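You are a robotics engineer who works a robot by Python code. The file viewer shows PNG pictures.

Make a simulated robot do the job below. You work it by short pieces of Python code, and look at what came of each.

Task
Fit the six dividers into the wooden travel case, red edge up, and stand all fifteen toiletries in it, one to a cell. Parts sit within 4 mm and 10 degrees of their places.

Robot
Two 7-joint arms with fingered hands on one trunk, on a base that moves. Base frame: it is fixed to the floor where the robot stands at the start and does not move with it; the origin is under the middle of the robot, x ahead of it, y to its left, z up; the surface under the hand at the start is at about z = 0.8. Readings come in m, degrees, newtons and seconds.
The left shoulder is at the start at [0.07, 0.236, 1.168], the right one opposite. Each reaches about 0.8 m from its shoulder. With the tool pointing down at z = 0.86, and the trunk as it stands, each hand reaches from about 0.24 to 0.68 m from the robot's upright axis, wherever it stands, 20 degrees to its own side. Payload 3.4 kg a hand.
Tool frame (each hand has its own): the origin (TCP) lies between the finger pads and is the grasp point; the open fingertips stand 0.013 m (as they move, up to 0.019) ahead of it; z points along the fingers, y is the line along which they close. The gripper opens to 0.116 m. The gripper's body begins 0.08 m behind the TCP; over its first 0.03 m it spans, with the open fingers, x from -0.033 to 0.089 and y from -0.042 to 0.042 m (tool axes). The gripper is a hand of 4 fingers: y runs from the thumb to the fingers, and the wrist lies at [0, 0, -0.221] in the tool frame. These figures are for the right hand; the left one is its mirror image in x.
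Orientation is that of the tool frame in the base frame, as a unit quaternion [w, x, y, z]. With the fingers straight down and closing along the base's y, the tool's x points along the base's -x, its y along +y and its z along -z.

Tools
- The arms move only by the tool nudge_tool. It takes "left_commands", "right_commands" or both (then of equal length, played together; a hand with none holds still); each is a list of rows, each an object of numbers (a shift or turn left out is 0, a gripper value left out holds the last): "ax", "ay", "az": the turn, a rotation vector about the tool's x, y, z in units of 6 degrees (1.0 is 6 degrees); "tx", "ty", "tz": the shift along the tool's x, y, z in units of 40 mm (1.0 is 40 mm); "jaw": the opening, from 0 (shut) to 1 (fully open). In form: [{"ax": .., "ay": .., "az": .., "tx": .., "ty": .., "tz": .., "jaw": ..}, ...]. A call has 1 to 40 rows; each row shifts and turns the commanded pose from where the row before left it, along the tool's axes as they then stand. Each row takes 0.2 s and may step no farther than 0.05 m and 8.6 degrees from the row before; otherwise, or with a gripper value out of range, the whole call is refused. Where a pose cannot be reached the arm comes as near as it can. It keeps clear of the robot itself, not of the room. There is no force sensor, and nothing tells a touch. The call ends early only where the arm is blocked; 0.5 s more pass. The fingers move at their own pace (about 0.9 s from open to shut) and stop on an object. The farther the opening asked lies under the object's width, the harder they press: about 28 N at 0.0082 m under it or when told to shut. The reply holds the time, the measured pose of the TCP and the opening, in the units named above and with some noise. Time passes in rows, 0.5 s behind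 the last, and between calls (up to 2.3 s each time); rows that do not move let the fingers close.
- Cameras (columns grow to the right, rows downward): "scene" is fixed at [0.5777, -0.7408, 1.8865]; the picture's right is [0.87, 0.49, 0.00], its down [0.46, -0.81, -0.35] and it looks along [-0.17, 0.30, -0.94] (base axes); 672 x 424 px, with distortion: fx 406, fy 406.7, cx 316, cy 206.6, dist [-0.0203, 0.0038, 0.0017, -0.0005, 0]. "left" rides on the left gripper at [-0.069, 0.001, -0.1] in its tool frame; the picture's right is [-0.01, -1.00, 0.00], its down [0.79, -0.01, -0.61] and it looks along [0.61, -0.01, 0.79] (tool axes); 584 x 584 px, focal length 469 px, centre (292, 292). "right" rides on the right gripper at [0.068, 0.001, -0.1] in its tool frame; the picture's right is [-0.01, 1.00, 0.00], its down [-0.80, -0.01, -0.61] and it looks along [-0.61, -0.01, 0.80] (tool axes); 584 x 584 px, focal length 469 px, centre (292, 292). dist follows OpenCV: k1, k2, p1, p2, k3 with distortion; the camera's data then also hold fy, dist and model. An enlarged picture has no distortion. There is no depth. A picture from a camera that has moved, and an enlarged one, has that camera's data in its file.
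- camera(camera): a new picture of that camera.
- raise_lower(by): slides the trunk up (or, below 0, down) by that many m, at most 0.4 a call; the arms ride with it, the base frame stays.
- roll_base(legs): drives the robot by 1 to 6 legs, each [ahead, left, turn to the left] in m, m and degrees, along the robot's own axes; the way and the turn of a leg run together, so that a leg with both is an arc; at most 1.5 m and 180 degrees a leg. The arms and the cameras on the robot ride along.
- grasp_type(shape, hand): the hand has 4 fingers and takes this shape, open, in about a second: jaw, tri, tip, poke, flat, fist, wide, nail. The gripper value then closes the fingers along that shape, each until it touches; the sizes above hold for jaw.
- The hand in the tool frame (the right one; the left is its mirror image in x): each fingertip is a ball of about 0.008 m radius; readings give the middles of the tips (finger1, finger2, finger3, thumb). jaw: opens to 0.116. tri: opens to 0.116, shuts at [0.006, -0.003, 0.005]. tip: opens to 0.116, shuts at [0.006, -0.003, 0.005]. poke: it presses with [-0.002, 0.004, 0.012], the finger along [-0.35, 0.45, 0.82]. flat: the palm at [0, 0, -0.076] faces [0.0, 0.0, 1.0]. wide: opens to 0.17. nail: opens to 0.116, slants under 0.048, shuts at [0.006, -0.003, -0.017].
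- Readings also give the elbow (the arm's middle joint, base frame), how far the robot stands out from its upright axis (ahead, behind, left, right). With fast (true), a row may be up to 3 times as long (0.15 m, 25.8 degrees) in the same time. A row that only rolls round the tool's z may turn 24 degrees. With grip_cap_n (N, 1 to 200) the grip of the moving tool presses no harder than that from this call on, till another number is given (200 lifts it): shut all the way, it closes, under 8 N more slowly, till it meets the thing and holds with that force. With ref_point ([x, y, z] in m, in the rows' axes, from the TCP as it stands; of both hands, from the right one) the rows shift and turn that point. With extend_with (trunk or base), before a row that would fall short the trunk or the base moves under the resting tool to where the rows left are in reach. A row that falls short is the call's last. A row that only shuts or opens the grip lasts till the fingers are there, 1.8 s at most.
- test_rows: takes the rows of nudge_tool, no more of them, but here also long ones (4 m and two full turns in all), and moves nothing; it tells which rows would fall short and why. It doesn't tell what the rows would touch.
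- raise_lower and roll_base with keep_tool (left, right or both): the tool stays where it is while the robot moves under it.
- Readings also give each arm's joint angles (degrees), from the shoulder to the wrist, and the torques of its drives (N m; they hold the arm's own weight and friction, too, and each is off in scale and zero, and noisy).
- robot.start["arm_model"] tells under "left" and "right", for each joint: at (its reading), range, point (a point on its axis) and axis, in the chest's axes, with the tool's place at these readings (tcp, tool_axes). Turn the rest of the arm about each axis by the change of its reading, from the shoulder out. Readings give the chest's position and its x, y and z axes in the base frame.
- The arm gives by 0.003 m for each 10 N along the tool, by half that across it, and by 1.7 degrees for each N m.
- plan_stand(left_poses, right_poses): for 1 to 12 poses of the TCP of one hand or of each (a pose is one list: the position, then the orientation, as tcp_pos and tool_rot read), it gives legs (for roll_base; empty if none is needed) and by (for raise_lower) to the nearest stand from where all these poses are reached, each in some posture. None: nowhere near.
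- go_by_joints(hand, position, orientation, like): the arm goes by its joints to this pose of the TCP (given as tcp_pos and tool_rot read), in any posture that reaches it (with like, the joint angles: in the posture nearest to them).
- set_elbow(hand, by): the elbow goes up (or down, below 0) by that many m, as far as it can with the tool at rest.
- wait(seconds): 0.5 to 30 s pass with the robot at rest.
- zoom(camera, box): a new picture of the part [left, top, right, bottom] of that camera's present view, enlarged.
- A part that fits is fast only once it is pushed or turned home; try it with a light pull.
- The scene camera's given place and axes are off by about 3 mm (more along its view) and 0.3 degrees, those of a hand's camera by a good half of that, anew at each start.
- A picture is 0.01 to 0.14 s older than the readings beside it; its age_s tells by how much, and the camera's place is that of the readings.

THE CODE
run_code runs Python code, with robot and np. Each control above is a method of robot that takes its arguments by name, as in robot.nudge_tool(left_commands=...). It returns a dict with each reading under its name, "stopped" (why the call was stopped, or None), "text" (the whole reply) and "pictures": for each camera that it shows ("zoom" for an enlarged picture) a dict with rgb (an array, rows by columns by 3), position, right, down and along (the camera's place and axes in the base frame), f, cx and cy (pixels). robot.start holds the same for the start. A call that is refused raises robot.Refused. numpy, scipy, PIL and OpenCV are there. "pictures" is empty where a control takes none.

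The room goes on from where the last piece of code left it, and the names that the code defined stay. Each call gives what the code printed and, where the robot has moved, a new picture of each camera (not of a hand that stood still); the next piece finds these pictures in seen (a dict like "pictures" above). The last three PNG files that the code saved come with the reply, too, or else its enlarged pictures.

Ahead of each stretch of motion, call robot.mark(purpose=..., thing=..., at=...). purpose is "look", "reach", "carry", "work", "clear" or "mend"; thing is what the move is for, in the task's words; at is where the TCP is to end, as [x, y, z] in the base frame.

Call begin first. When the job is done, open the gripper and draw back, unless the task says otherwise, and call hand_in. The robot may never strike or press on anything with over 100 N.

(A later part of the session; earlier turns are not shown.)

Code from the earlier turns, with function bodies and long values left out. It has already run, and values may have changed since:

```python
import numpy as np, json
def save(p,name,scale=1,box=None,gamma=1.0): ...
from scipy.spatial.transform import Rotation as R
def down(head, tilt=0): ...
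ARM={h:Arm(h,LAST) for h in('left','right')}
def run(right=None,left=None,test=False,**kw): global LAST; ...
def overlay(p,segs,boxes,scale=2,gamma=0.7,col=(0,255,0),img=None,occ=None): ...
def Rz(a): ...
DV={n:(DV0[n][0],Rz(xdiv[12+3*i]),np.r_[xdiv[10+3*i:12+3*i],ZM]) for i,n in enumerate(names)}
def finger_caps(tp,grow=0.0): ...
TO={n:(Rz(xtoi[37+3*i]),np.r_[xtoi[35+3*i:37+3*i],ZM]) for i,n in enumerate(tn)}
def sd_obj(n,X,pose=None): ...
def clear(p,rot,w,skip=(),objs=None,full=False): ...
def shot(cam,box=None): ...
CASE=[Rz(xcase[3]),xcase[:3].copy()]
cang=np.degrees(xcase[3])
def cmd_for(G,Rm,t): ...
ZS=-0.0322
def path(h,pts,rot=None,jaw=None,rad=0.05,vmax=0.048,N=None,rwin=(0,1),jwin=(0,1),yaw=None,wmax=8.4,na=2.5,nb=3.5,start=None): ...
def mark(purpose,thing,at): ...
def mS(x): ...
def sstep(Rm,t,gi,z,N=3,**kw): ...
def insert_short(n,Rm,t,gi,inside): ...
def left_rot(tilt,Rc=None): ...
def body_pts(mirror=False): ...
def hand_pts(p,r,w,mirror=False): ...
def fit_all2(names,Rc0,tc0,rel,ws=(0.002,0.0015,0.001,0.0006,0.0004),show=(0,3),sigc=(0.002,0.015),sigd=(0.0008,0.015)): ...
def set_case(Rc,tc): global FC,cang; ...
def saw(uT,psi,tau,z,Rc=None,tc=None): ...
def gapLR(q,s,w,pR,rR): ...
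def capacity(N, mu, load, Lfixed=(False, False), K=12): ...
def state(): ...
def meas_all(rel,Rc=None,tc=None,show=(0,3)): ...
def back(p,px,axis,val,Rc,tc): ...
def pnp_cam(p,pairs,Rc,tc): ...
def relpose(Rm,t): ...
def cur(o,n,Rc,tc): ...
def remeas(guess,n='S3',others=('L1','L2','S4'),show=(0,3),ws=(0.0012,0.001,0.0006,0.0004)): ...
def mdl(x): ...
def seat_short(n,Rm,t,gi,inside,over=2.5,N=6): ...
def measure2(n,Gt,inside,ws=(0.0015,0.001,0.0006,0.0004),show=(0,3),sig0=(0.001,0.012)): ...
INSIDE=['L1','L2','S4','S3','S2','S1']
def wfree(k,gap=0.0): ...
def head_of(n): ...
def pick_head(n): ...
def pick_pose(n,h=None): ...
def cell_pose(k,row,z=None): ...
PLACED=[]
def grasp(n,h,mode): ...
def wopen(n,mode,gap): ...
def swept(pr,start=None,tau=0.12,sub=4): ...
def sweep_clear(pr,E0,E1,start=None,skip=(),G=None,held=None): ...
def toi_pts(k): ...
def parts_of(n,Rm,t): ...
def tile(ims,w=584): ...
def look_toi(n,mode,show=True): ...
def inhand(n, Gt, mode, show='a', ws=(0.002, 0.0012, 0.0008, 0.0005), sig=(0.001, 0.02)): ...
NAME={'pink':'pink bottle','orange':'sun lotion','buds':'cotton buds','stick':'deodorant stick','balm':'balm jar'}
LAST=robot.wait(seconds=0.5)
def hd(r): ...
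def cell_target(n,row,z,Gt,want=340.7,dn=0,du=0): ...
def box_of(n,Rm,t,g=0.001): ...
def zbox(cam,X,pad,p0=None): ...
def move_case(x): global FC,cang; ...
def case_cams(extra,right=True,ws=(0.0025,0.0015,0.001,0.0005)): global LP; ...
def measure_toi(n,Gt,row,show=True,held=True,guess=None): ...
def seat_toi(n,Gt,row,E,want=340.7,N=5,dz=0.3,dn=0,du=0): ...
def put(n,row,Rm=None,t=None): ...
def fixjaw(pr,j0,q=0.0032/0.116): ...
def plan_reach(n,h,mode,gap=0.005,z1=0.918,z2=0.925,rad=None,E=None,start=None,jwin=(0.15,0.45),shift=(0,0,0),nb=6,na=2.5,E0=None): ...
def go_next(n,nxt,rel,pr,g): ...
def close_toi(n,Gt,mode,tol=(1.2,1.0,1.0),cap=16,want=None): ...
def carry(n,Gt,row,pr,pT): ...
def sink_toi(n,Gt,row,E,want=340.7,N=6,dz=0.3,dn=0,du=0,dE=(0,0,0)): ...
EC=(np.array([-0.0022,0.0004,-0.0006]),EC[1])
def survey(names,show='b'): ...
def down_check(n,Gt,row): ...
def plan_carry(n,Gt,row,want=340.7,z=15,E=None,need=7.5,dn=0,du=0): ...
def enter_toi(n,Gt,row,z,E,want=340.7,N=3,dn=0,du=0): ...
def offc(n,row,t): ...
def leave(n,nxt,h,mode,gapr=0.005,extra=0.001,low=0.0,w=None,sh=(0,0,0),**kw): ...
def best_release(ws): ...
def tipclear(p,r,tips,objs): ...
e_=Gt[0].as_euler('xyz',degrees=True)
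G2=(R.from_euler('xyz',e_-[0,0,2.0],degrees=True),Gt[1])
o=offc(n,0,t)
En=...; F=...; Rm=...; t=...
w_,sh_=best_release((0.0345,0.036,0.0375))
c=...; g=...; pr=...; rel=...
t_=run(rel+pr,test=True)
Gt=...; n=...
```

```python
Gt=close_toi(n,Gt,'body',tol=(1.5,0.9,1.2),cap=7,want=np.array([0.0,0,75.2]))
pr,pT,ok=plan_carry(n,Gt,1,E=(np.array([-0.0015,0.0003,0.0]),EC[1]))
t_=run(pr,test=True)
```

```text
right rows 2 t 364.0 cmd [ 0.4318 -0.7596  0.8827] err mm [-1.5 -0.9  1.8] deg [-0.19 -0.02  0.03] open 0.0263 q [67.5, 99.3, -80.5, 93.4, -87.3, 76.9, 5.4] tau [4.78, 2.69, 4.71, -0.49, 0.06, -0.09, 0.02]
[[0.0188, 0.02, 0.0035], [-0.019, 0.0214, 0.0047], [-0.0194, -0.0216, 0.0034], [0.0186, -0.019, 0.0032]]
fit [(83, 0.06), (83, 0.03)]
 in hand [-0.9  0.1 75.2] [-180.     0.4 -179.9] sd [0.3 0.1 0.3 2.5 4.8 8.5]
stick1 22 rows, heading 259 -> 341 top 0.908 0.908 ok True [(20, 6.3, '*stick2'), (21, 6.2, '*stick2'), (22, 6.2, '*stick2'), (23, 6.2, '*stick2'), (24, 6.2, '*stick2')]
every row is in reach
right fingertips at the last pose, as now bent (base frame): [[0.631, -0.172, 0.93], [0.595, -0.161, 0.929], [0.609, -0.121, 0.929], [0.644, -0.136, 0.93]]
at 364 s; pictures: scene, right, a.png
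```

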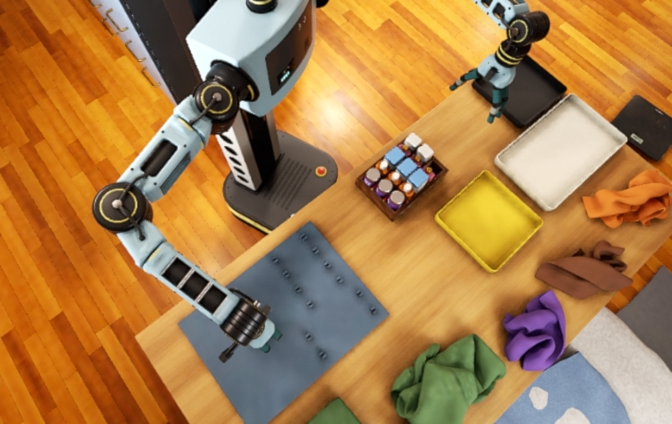

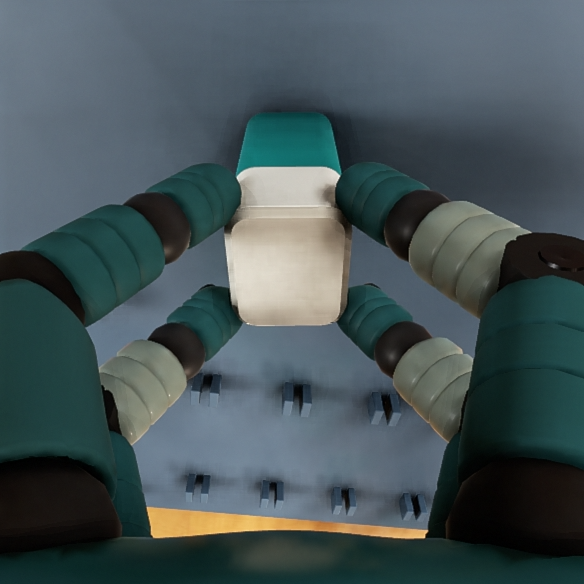

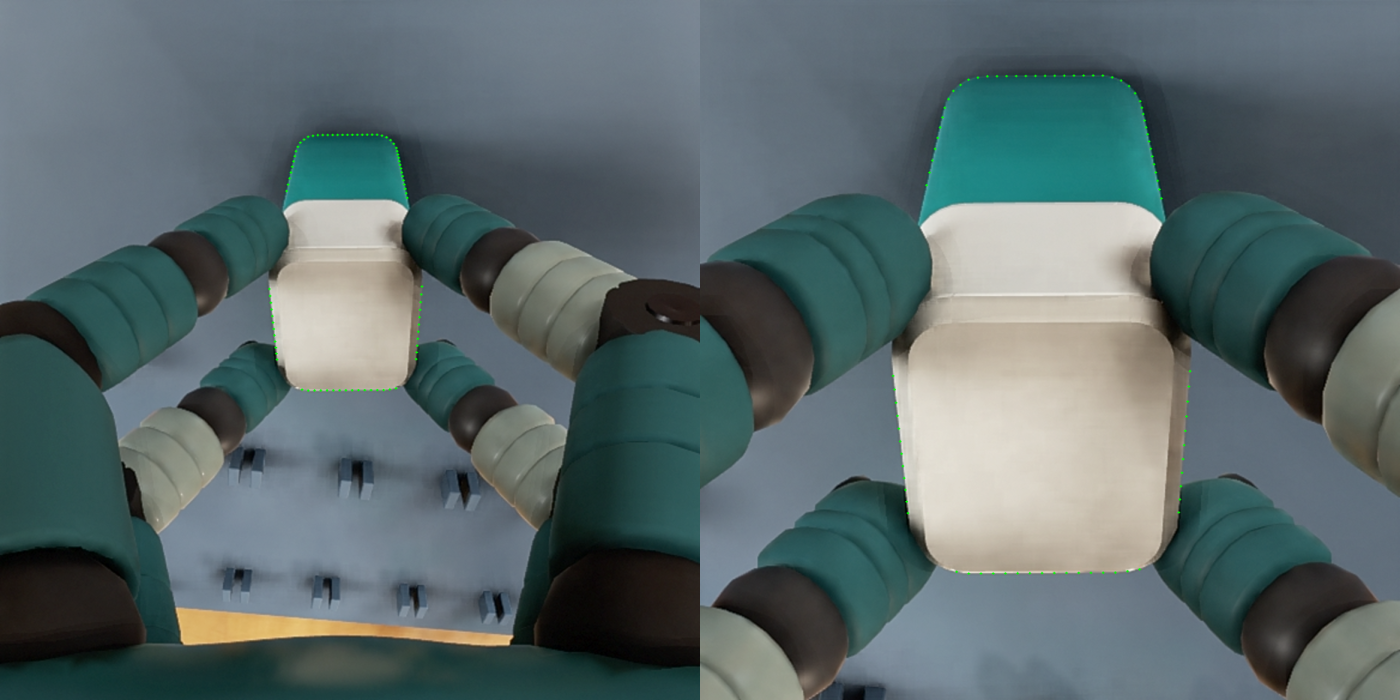

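```python
Rm,t,Gt,En=carry(n,Gt,1,pr,pT); print(LAST['right_fingertips'])
for dn_,du_ in ((0,0),(0.5,0)):
    p_,r_=cmd_for(Gt,*cell_target(n,1,ZS*1000,Gt,dn=dn_,du=du_)); print(dn_,du_,round(hd(r_),1),tipclear(p_,r_,LAST['right_fingertips'],['stick2','pink2','pink3','buds3']))
```

```text
right rows 22 t 369.6 cmd [ 0.6214 -0.1473  0.9344] err mm [ 0.1 -0.7  2. ] deg [-0.5  -0.    0.08] open 0.025 q [85.4, -3.4, -82.6, 51.8, -98.9, 93.1, -15.9] tau [18.93, -0.75, 3.11, 0.72, 0.17, -0.07, 0.03]
fit [(78, 0.05), (78, 0.04)]
 in hand [-1.3  0.6 75.1] [-179.4    0.7 -179.8] sd [0.3 0.1 0.3 2.5 5.1 8.6]
fit [(78, 0.14), (154, 0.07), (124, 0.18), (199, 0.14)]
 case [ 0.05 -0.06] -0.03 right cam [-0.3  2.1 -0.8 -1.4  0.2 -1.1] left [-0.1 -0.7 -0.6  1.  -0.3  0.2]
fit [(78, 0.06), (78, 0.06), (108, 0.08), (50, 0.11)]
  stick1 bottom off cell [ 1.  -1.1 16.3] lean n,u [-0.4  0.7] yaw -0.2 | change [ 0.7 -0.2 -0.2] [-0.   0.7  0. ] true-cmd [-0.1 -0.8  1.5] in hand [-1.3  0.6 75.5] [-179.4   -0.1 -179.8]
[[0.0186, 0.019, 0.0039], [-0.0193, 0.0198, 0.0047], [-0.0195, -0.0195, 0.0034], [0.019, -0.0182, 0.004]]
0 0 340.9 {'stick2': 3.1, 'pink2': 7.7, 'pink3': 5.6, 'buds3': 14.7}
0.5 0 340.9 {'stick2': 3.5, 'pink2': 8.0, 'pink3': 5.6, 'buds3': 14.7}
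at 370 s; pictures: scene, right, a.png
```

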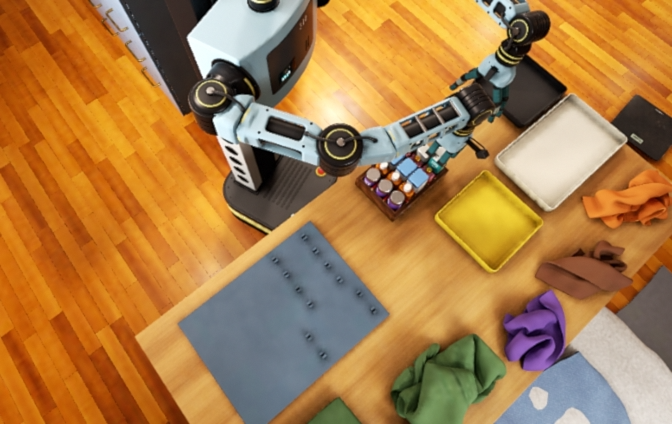

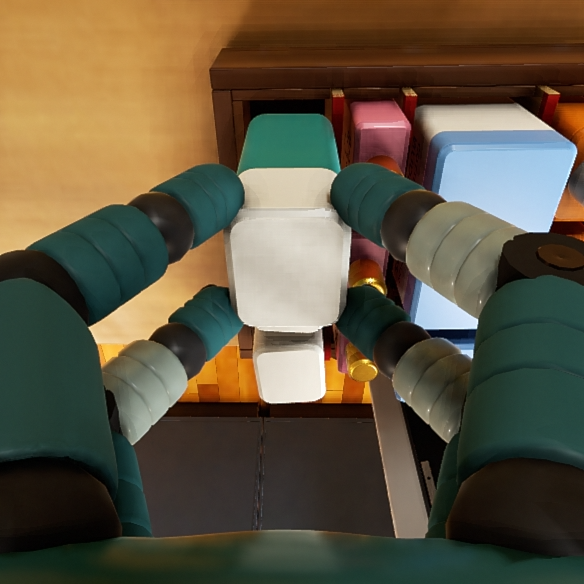

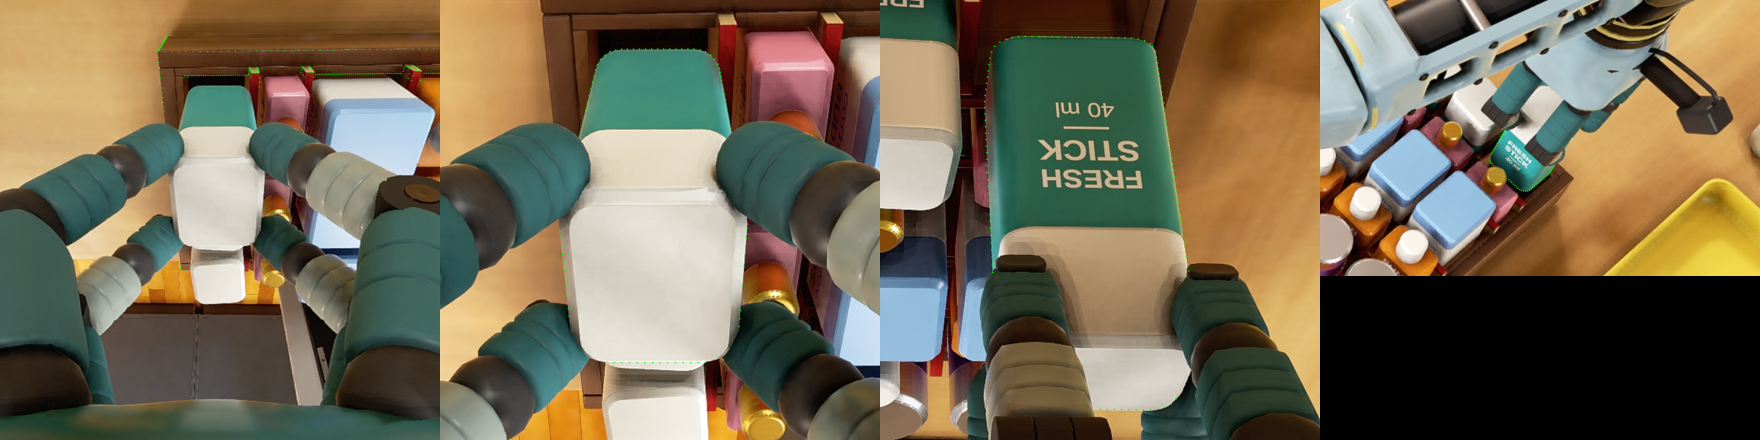

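```python
F=sink_toi(n,Gt,1,(np.array([-0.0005,-0.0006,0.0004]),En[1]),dz=0.0,N=7)
Rm,t,En=down_check(n,Gt,1); put(n,1,Rm,t)
w_,sh_=best_release((0.0345,0.036,0.0375))
```

```text
right rows 7 t 371.3 cmd [ 0.6213 -0.1471  0.8871] err mm [-0.7 -0.2 -0.8] deg [-0.57 -0.24 -0.23] open 0.0252 q [80.8, -3.3, -85.0, 51.4, -100.9, 87.8, -16.0] tau [18.12, -1.01, 3.28, 1.47, 0.16, -0.17, 0.07]
 force [ 0.2 -0.8  0.7]
fit [(51, 0.07), (132, 0.07), (115, 0.17), (187, 0.15)]
 case [-0.02  0.02] 0.0 right cam [ 1.5 -0.1  0.  -0.1  1.  -0.1] left [-0.  -0.1 -0.3  0.1 -0.1  0.3]
  stick1 bottom off cell [ -0.7   0.3 -32.6] lean [-0.3  0.1] true-cmd [-1.5  0.3 -0. ]
[(np.float64(3.09), 0.0375, (0, 0, 0.6)), (np.float64(2.57), 0.0375, (1.2, 0, 0.6)), (np.float64(2.54), 0.0375, (-1.2, 0.7, 0.6))]
at 371 s; pictures: scene, right, a.png
```

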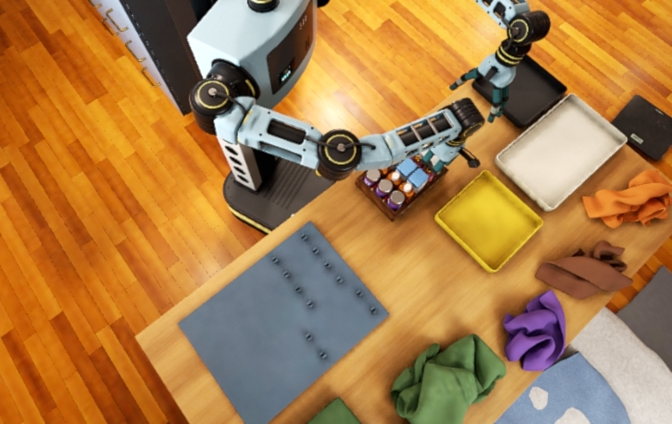

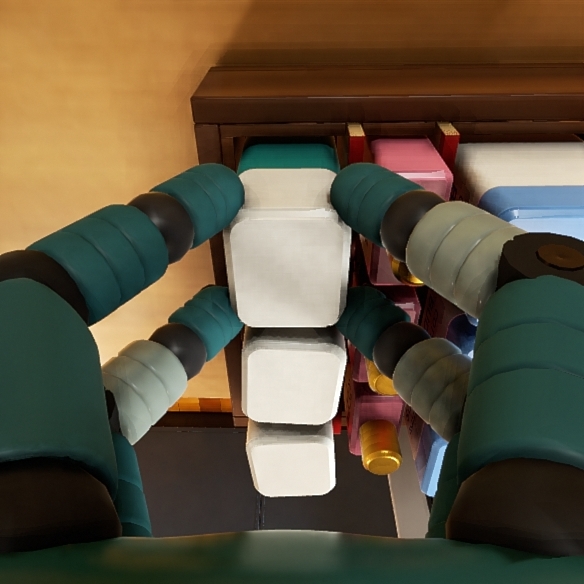

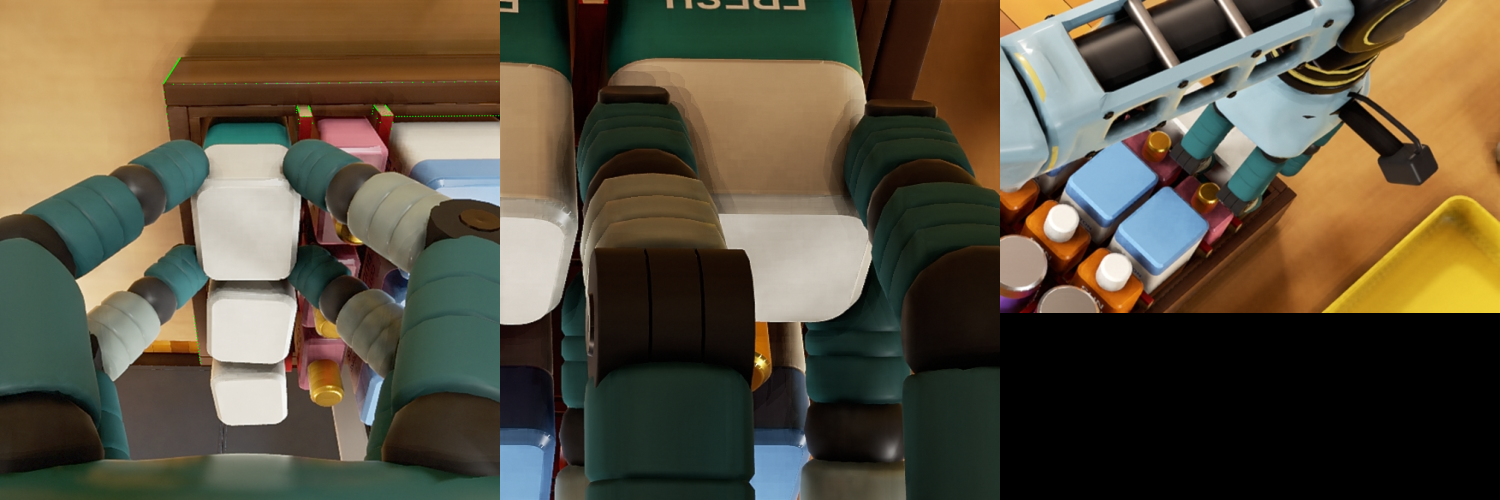

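```python
A=ARM['right']; st=(A.p,A.r,0.0378/0.116); pe=np.array([0.53,-0.58,0.97])
pr=path('right',[np.r_[A.p[:2],0.945],pe],down(330),jaw=1.0,rad=[(0.028,0.06)],rwin=(0.15,0.95),jwin=(0.25,0.85),start=st,na=3.2,nb=4)
pr=fixjaw(pr,st[2]); c,who=sweep_clear(pr,En[0],En[0],start=st); print(len(pr),np.round(c[:6],1),who[:6])
t_=run([st]+pr,test=True)
if c.min()>2 and 'every row is in reach' in t_['text']:
    mark('clear','toiletry (%s)'%NAME['stick'],pe); run([st]); run(pr)
    survey(['stick1'],show=None)
    save(shot('left',[150,150,440,440]),'a'); save(shot('scene',[340,120,466,228]),'b')
```

```text
14 [ 3.3  3.7  4.  14.4 33.1 44. ] ['pink3', 'pink3', 'stick1', 'stick1', 'buds3', 'buds3']
every row is in reach
right fingertips at the last pose, as now bent (base frame): [[0.536, -0.605, 0.967], [0.502, -0.588, 0.967], [0.522, -0.553, 0.967], [0.554, -0.574, 0.967]]
right rows 1 t 372.6 cmd [ 0.6213 -0.1471  0.8871] err mm [-0.9 -0.2 -1. ] deg [-0.57 -0.24 -0.23] open 0.0376 q [80.8, -3.3, -85.0, 51.5, -100.9, 87.8, -16.0] tau [18.92, -1.34, 3.38, 1.21, 0.05, -0.11, 0.02]
right rows 14 t 376.6 cmd [ 0.53 -0.58  0.97] err mm [-2.4  0.6 -2.2] deg [-0.08  0.14  0.2 ] open 0.1157 q [79.9, 76.1, -73.7, 102.2, -91.1, 96.9, -34.2] tau [11.68, -0.15, 4.69, 0.51, 0.08, -0.03, 0.07]
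fit [(130, 0.06), (140, 0.15), (208, 0.16)]
 case [-0.01  0.03] 0.02 right cam [-0. -0.  0.  0. -0.  0.] left [ 0.2  0.7  0.6 -0.8  0.3 -0.1]
fit [(69, 0.06), (78, 0.15)]
  placed stick1 off [ -1.2   0.1 -32.3] yaw -0.1 sd [0.1 0.1 0.1]
at 377 s; pictures: scene, right, a.png, b.png
```

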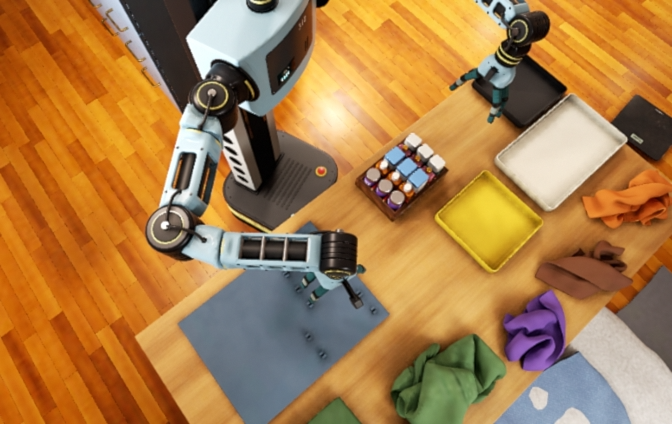

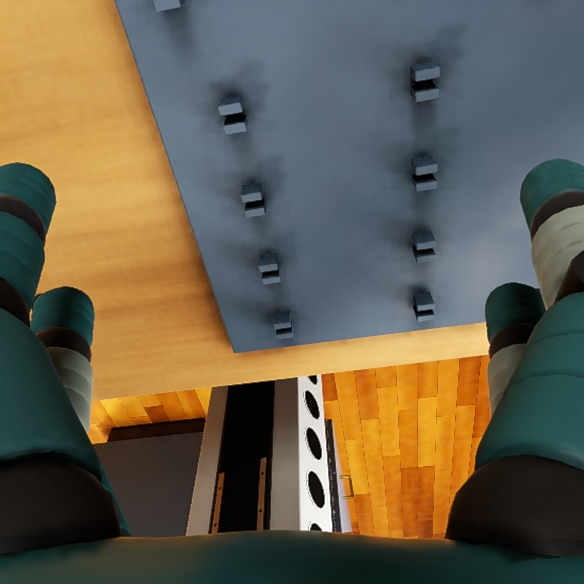

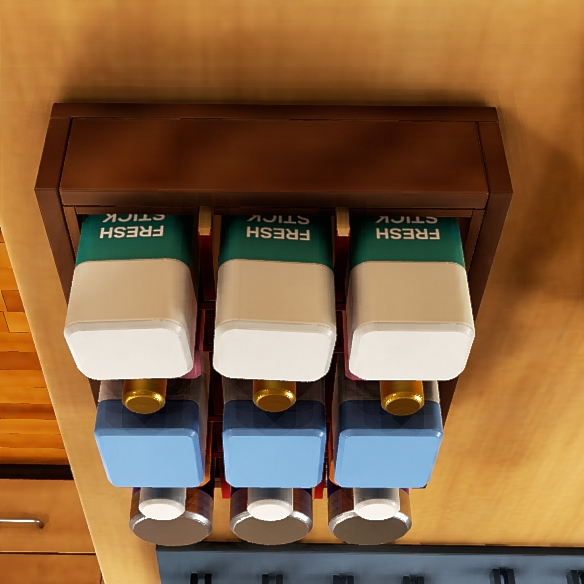

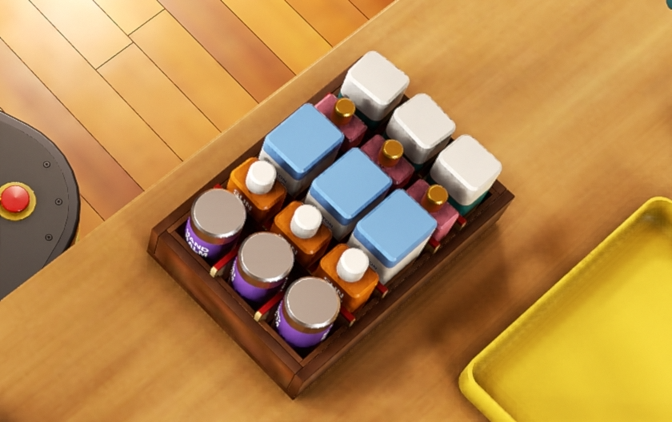

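```python
import io,contextlib
buf=io.StringIO()
with contextlib.redirect_stdout(buf): survey(list(PLACED),show=None)
print('\n'.join(l for l in buf.getvalue().splitlines() if 'placed' in l or 'case' in l))
C,M,oc=case_cams([],right=False)
for k in INSIDE:
    Rr=CASE[0].T@DV[k][1]; tr=CASE[0].T@(DV[k][2]-CASE[1]); print(k,np.round(tr*1000,1))
print(CASE[1],cang)
p1=shot('scene',[348,140,460,226]); save(tile([overlay(p1,*M,occ=oc),overlay(C[0],*M,occ=oc)],800),'a')
s0=robot.start['pictures']['scene']['rgb']; s1=shot('scene')['rgb']; save(tile([s0,s1],800),'b')
```

```text
case [ 0.01 -0.02] -0.0 right cam [-0. -0.  0. -0.  0. -0.] left [ 0.   0.   0.2  0.1 -0.  -0. ]
  placed pink3 off [  0.3  -1.6 -31.8] yaw 0.2 sd [0.1 0.1 0.2]
  placed pink2 off [  0.3   0.6 -31.7] yaw -0.5 sd [0.1 0.1 0.2]
  placed pink1 off [ -0.2  -1.1 -31.7] yaw -0.0 sd [0.1 0.1 0.1]
  placed balm3 off [ -0.6   0.4 -31.7] yaw -1.9 sd [0.1 0.1 0.1]
  placed balm1 off [ -0.4   0.3 -31.6] yaw -2.3 sd [0.1 0.1 0.1]
  placed balm2 off [ -1.1  -1.5 -31.7] yaw -4.1 sd [0.1 0.1 0.1]
  placed orange1 off [ -0.9   0.2 -31.9] yaw -2.2 sd [0.1 0.1 0.1]
  placed orange2 off [ -0.8  -0.  -32. ] yaw -0.4 sd [0.1 0.1 0.2]
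  placed orange3 off [ -1.5   1.  -31.9] yaw -0.6 sd [0.1 0.1 0.1]
  placed buds1 off [ -1.2  -0.7 -31.9] yaw 0.2 sd [0.1 0.1 0.1]
  placed buds2 off [  0.5  -0.5 -31.9] yaw -0.3 sd [0.1 0.1 0.1]
  placed buds3 off [ -1.6  -0.2 -31.9] yaw -0.1 sd [0.1 0.1 0.1]
  placed stick3 off [ -0.7  -0.1 -32.5] yaw 3.9 sd [0.1 0.1 0.1]
  placed stick2 off [  0.   -0.2 -32.3] yaw -4.4 sd [0.1 0.1 0.1]
  placed stick1 off [ -1.2   0.1 -32.3] yaw -0.1 sd [0.1 0.1 0.1]
fit [(144, 0.06), (135, 0.15), (201, 0.14)]
 case [-0. -0.] 0.01 right cam [-0.  0. -0.  0. -0. -0.] left [-0.   0.   0.   0.1 -0.  -0. ]
L1 [-22.4   0.1 -31.8]
L2 [ 22.6  -0.  -32. ]
S4 [  0.1 -53.3 -32. ]
S3 [  0.2 -20.6 -32. ]
S2 [  0.2  32.7 -32. ]
S1 [  0.1  59.9 -31.9]
[ 0.5509 -0.2067  0.8442] -19.324125795758725
at 377 s; pictures: a.png, b.png
```

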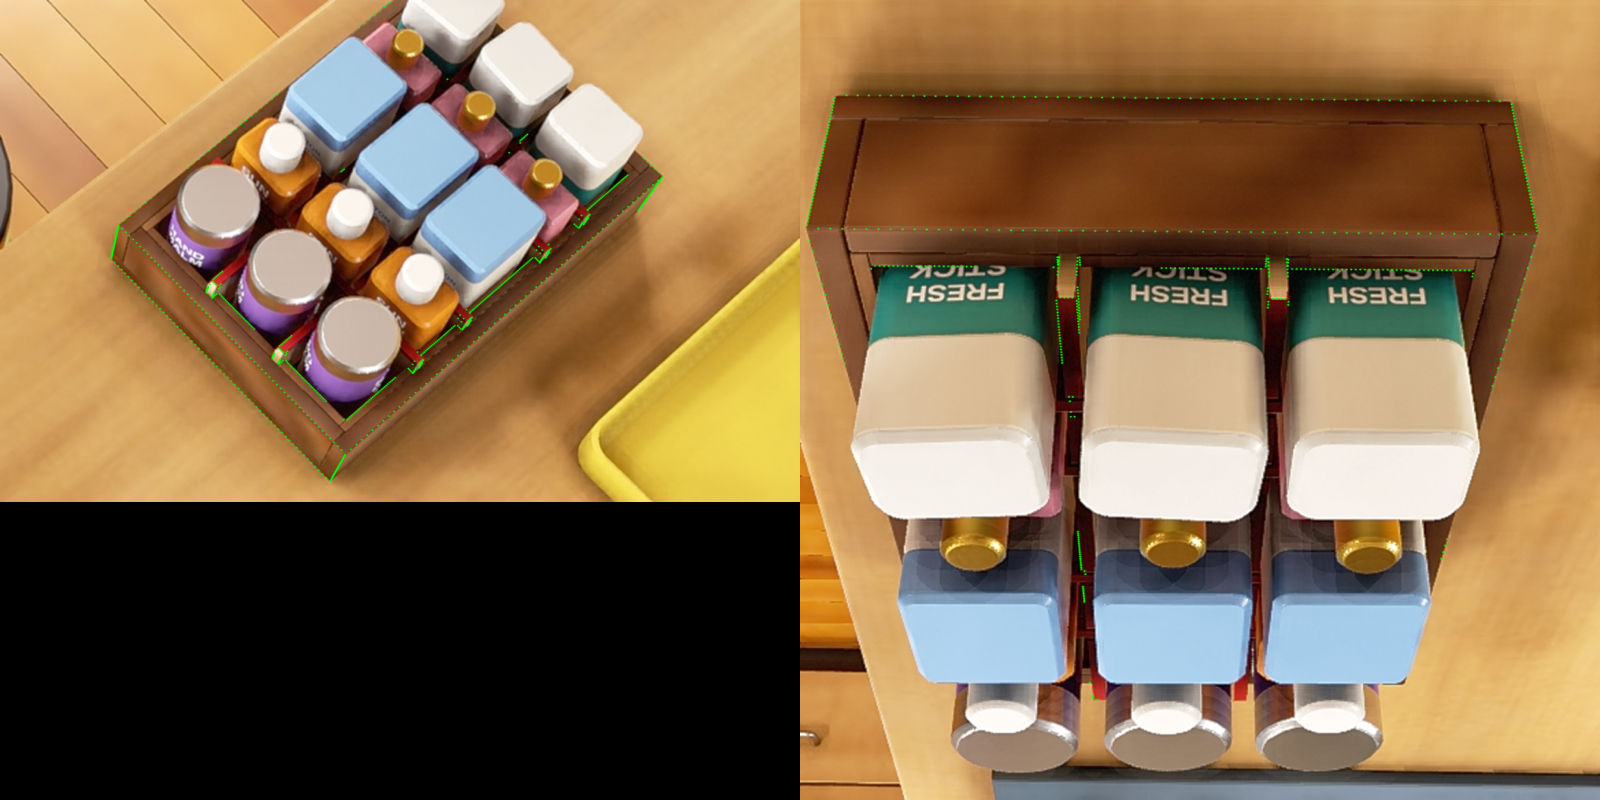

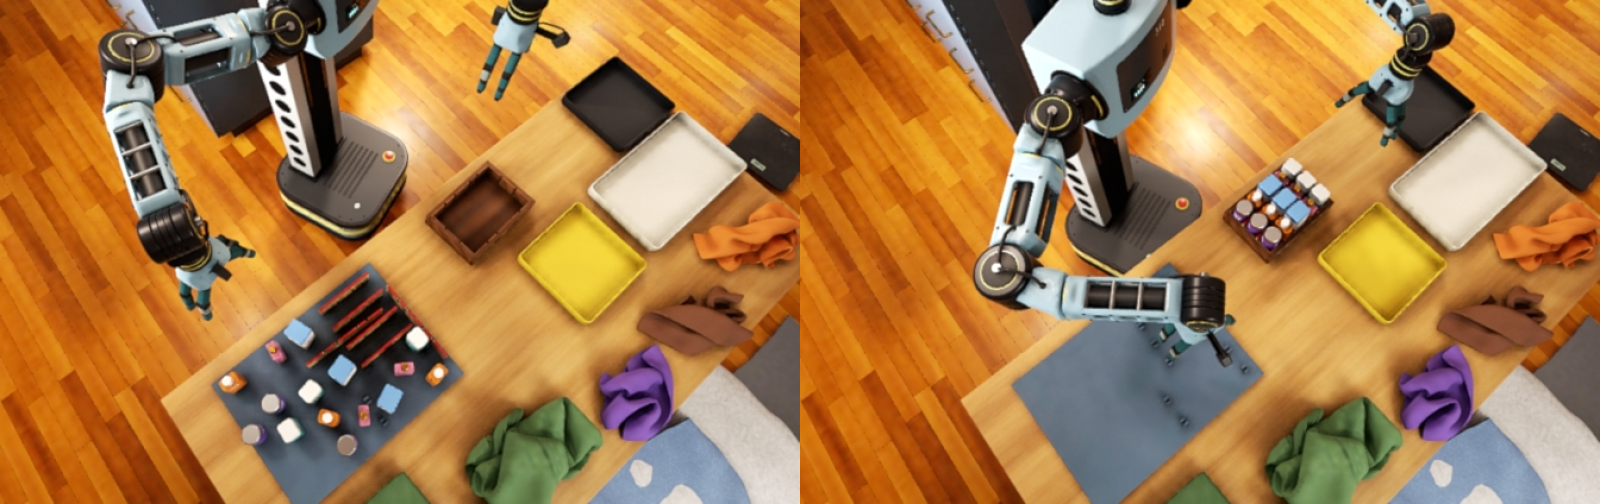

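Request:
hand_in()

```text
Handed in.
```

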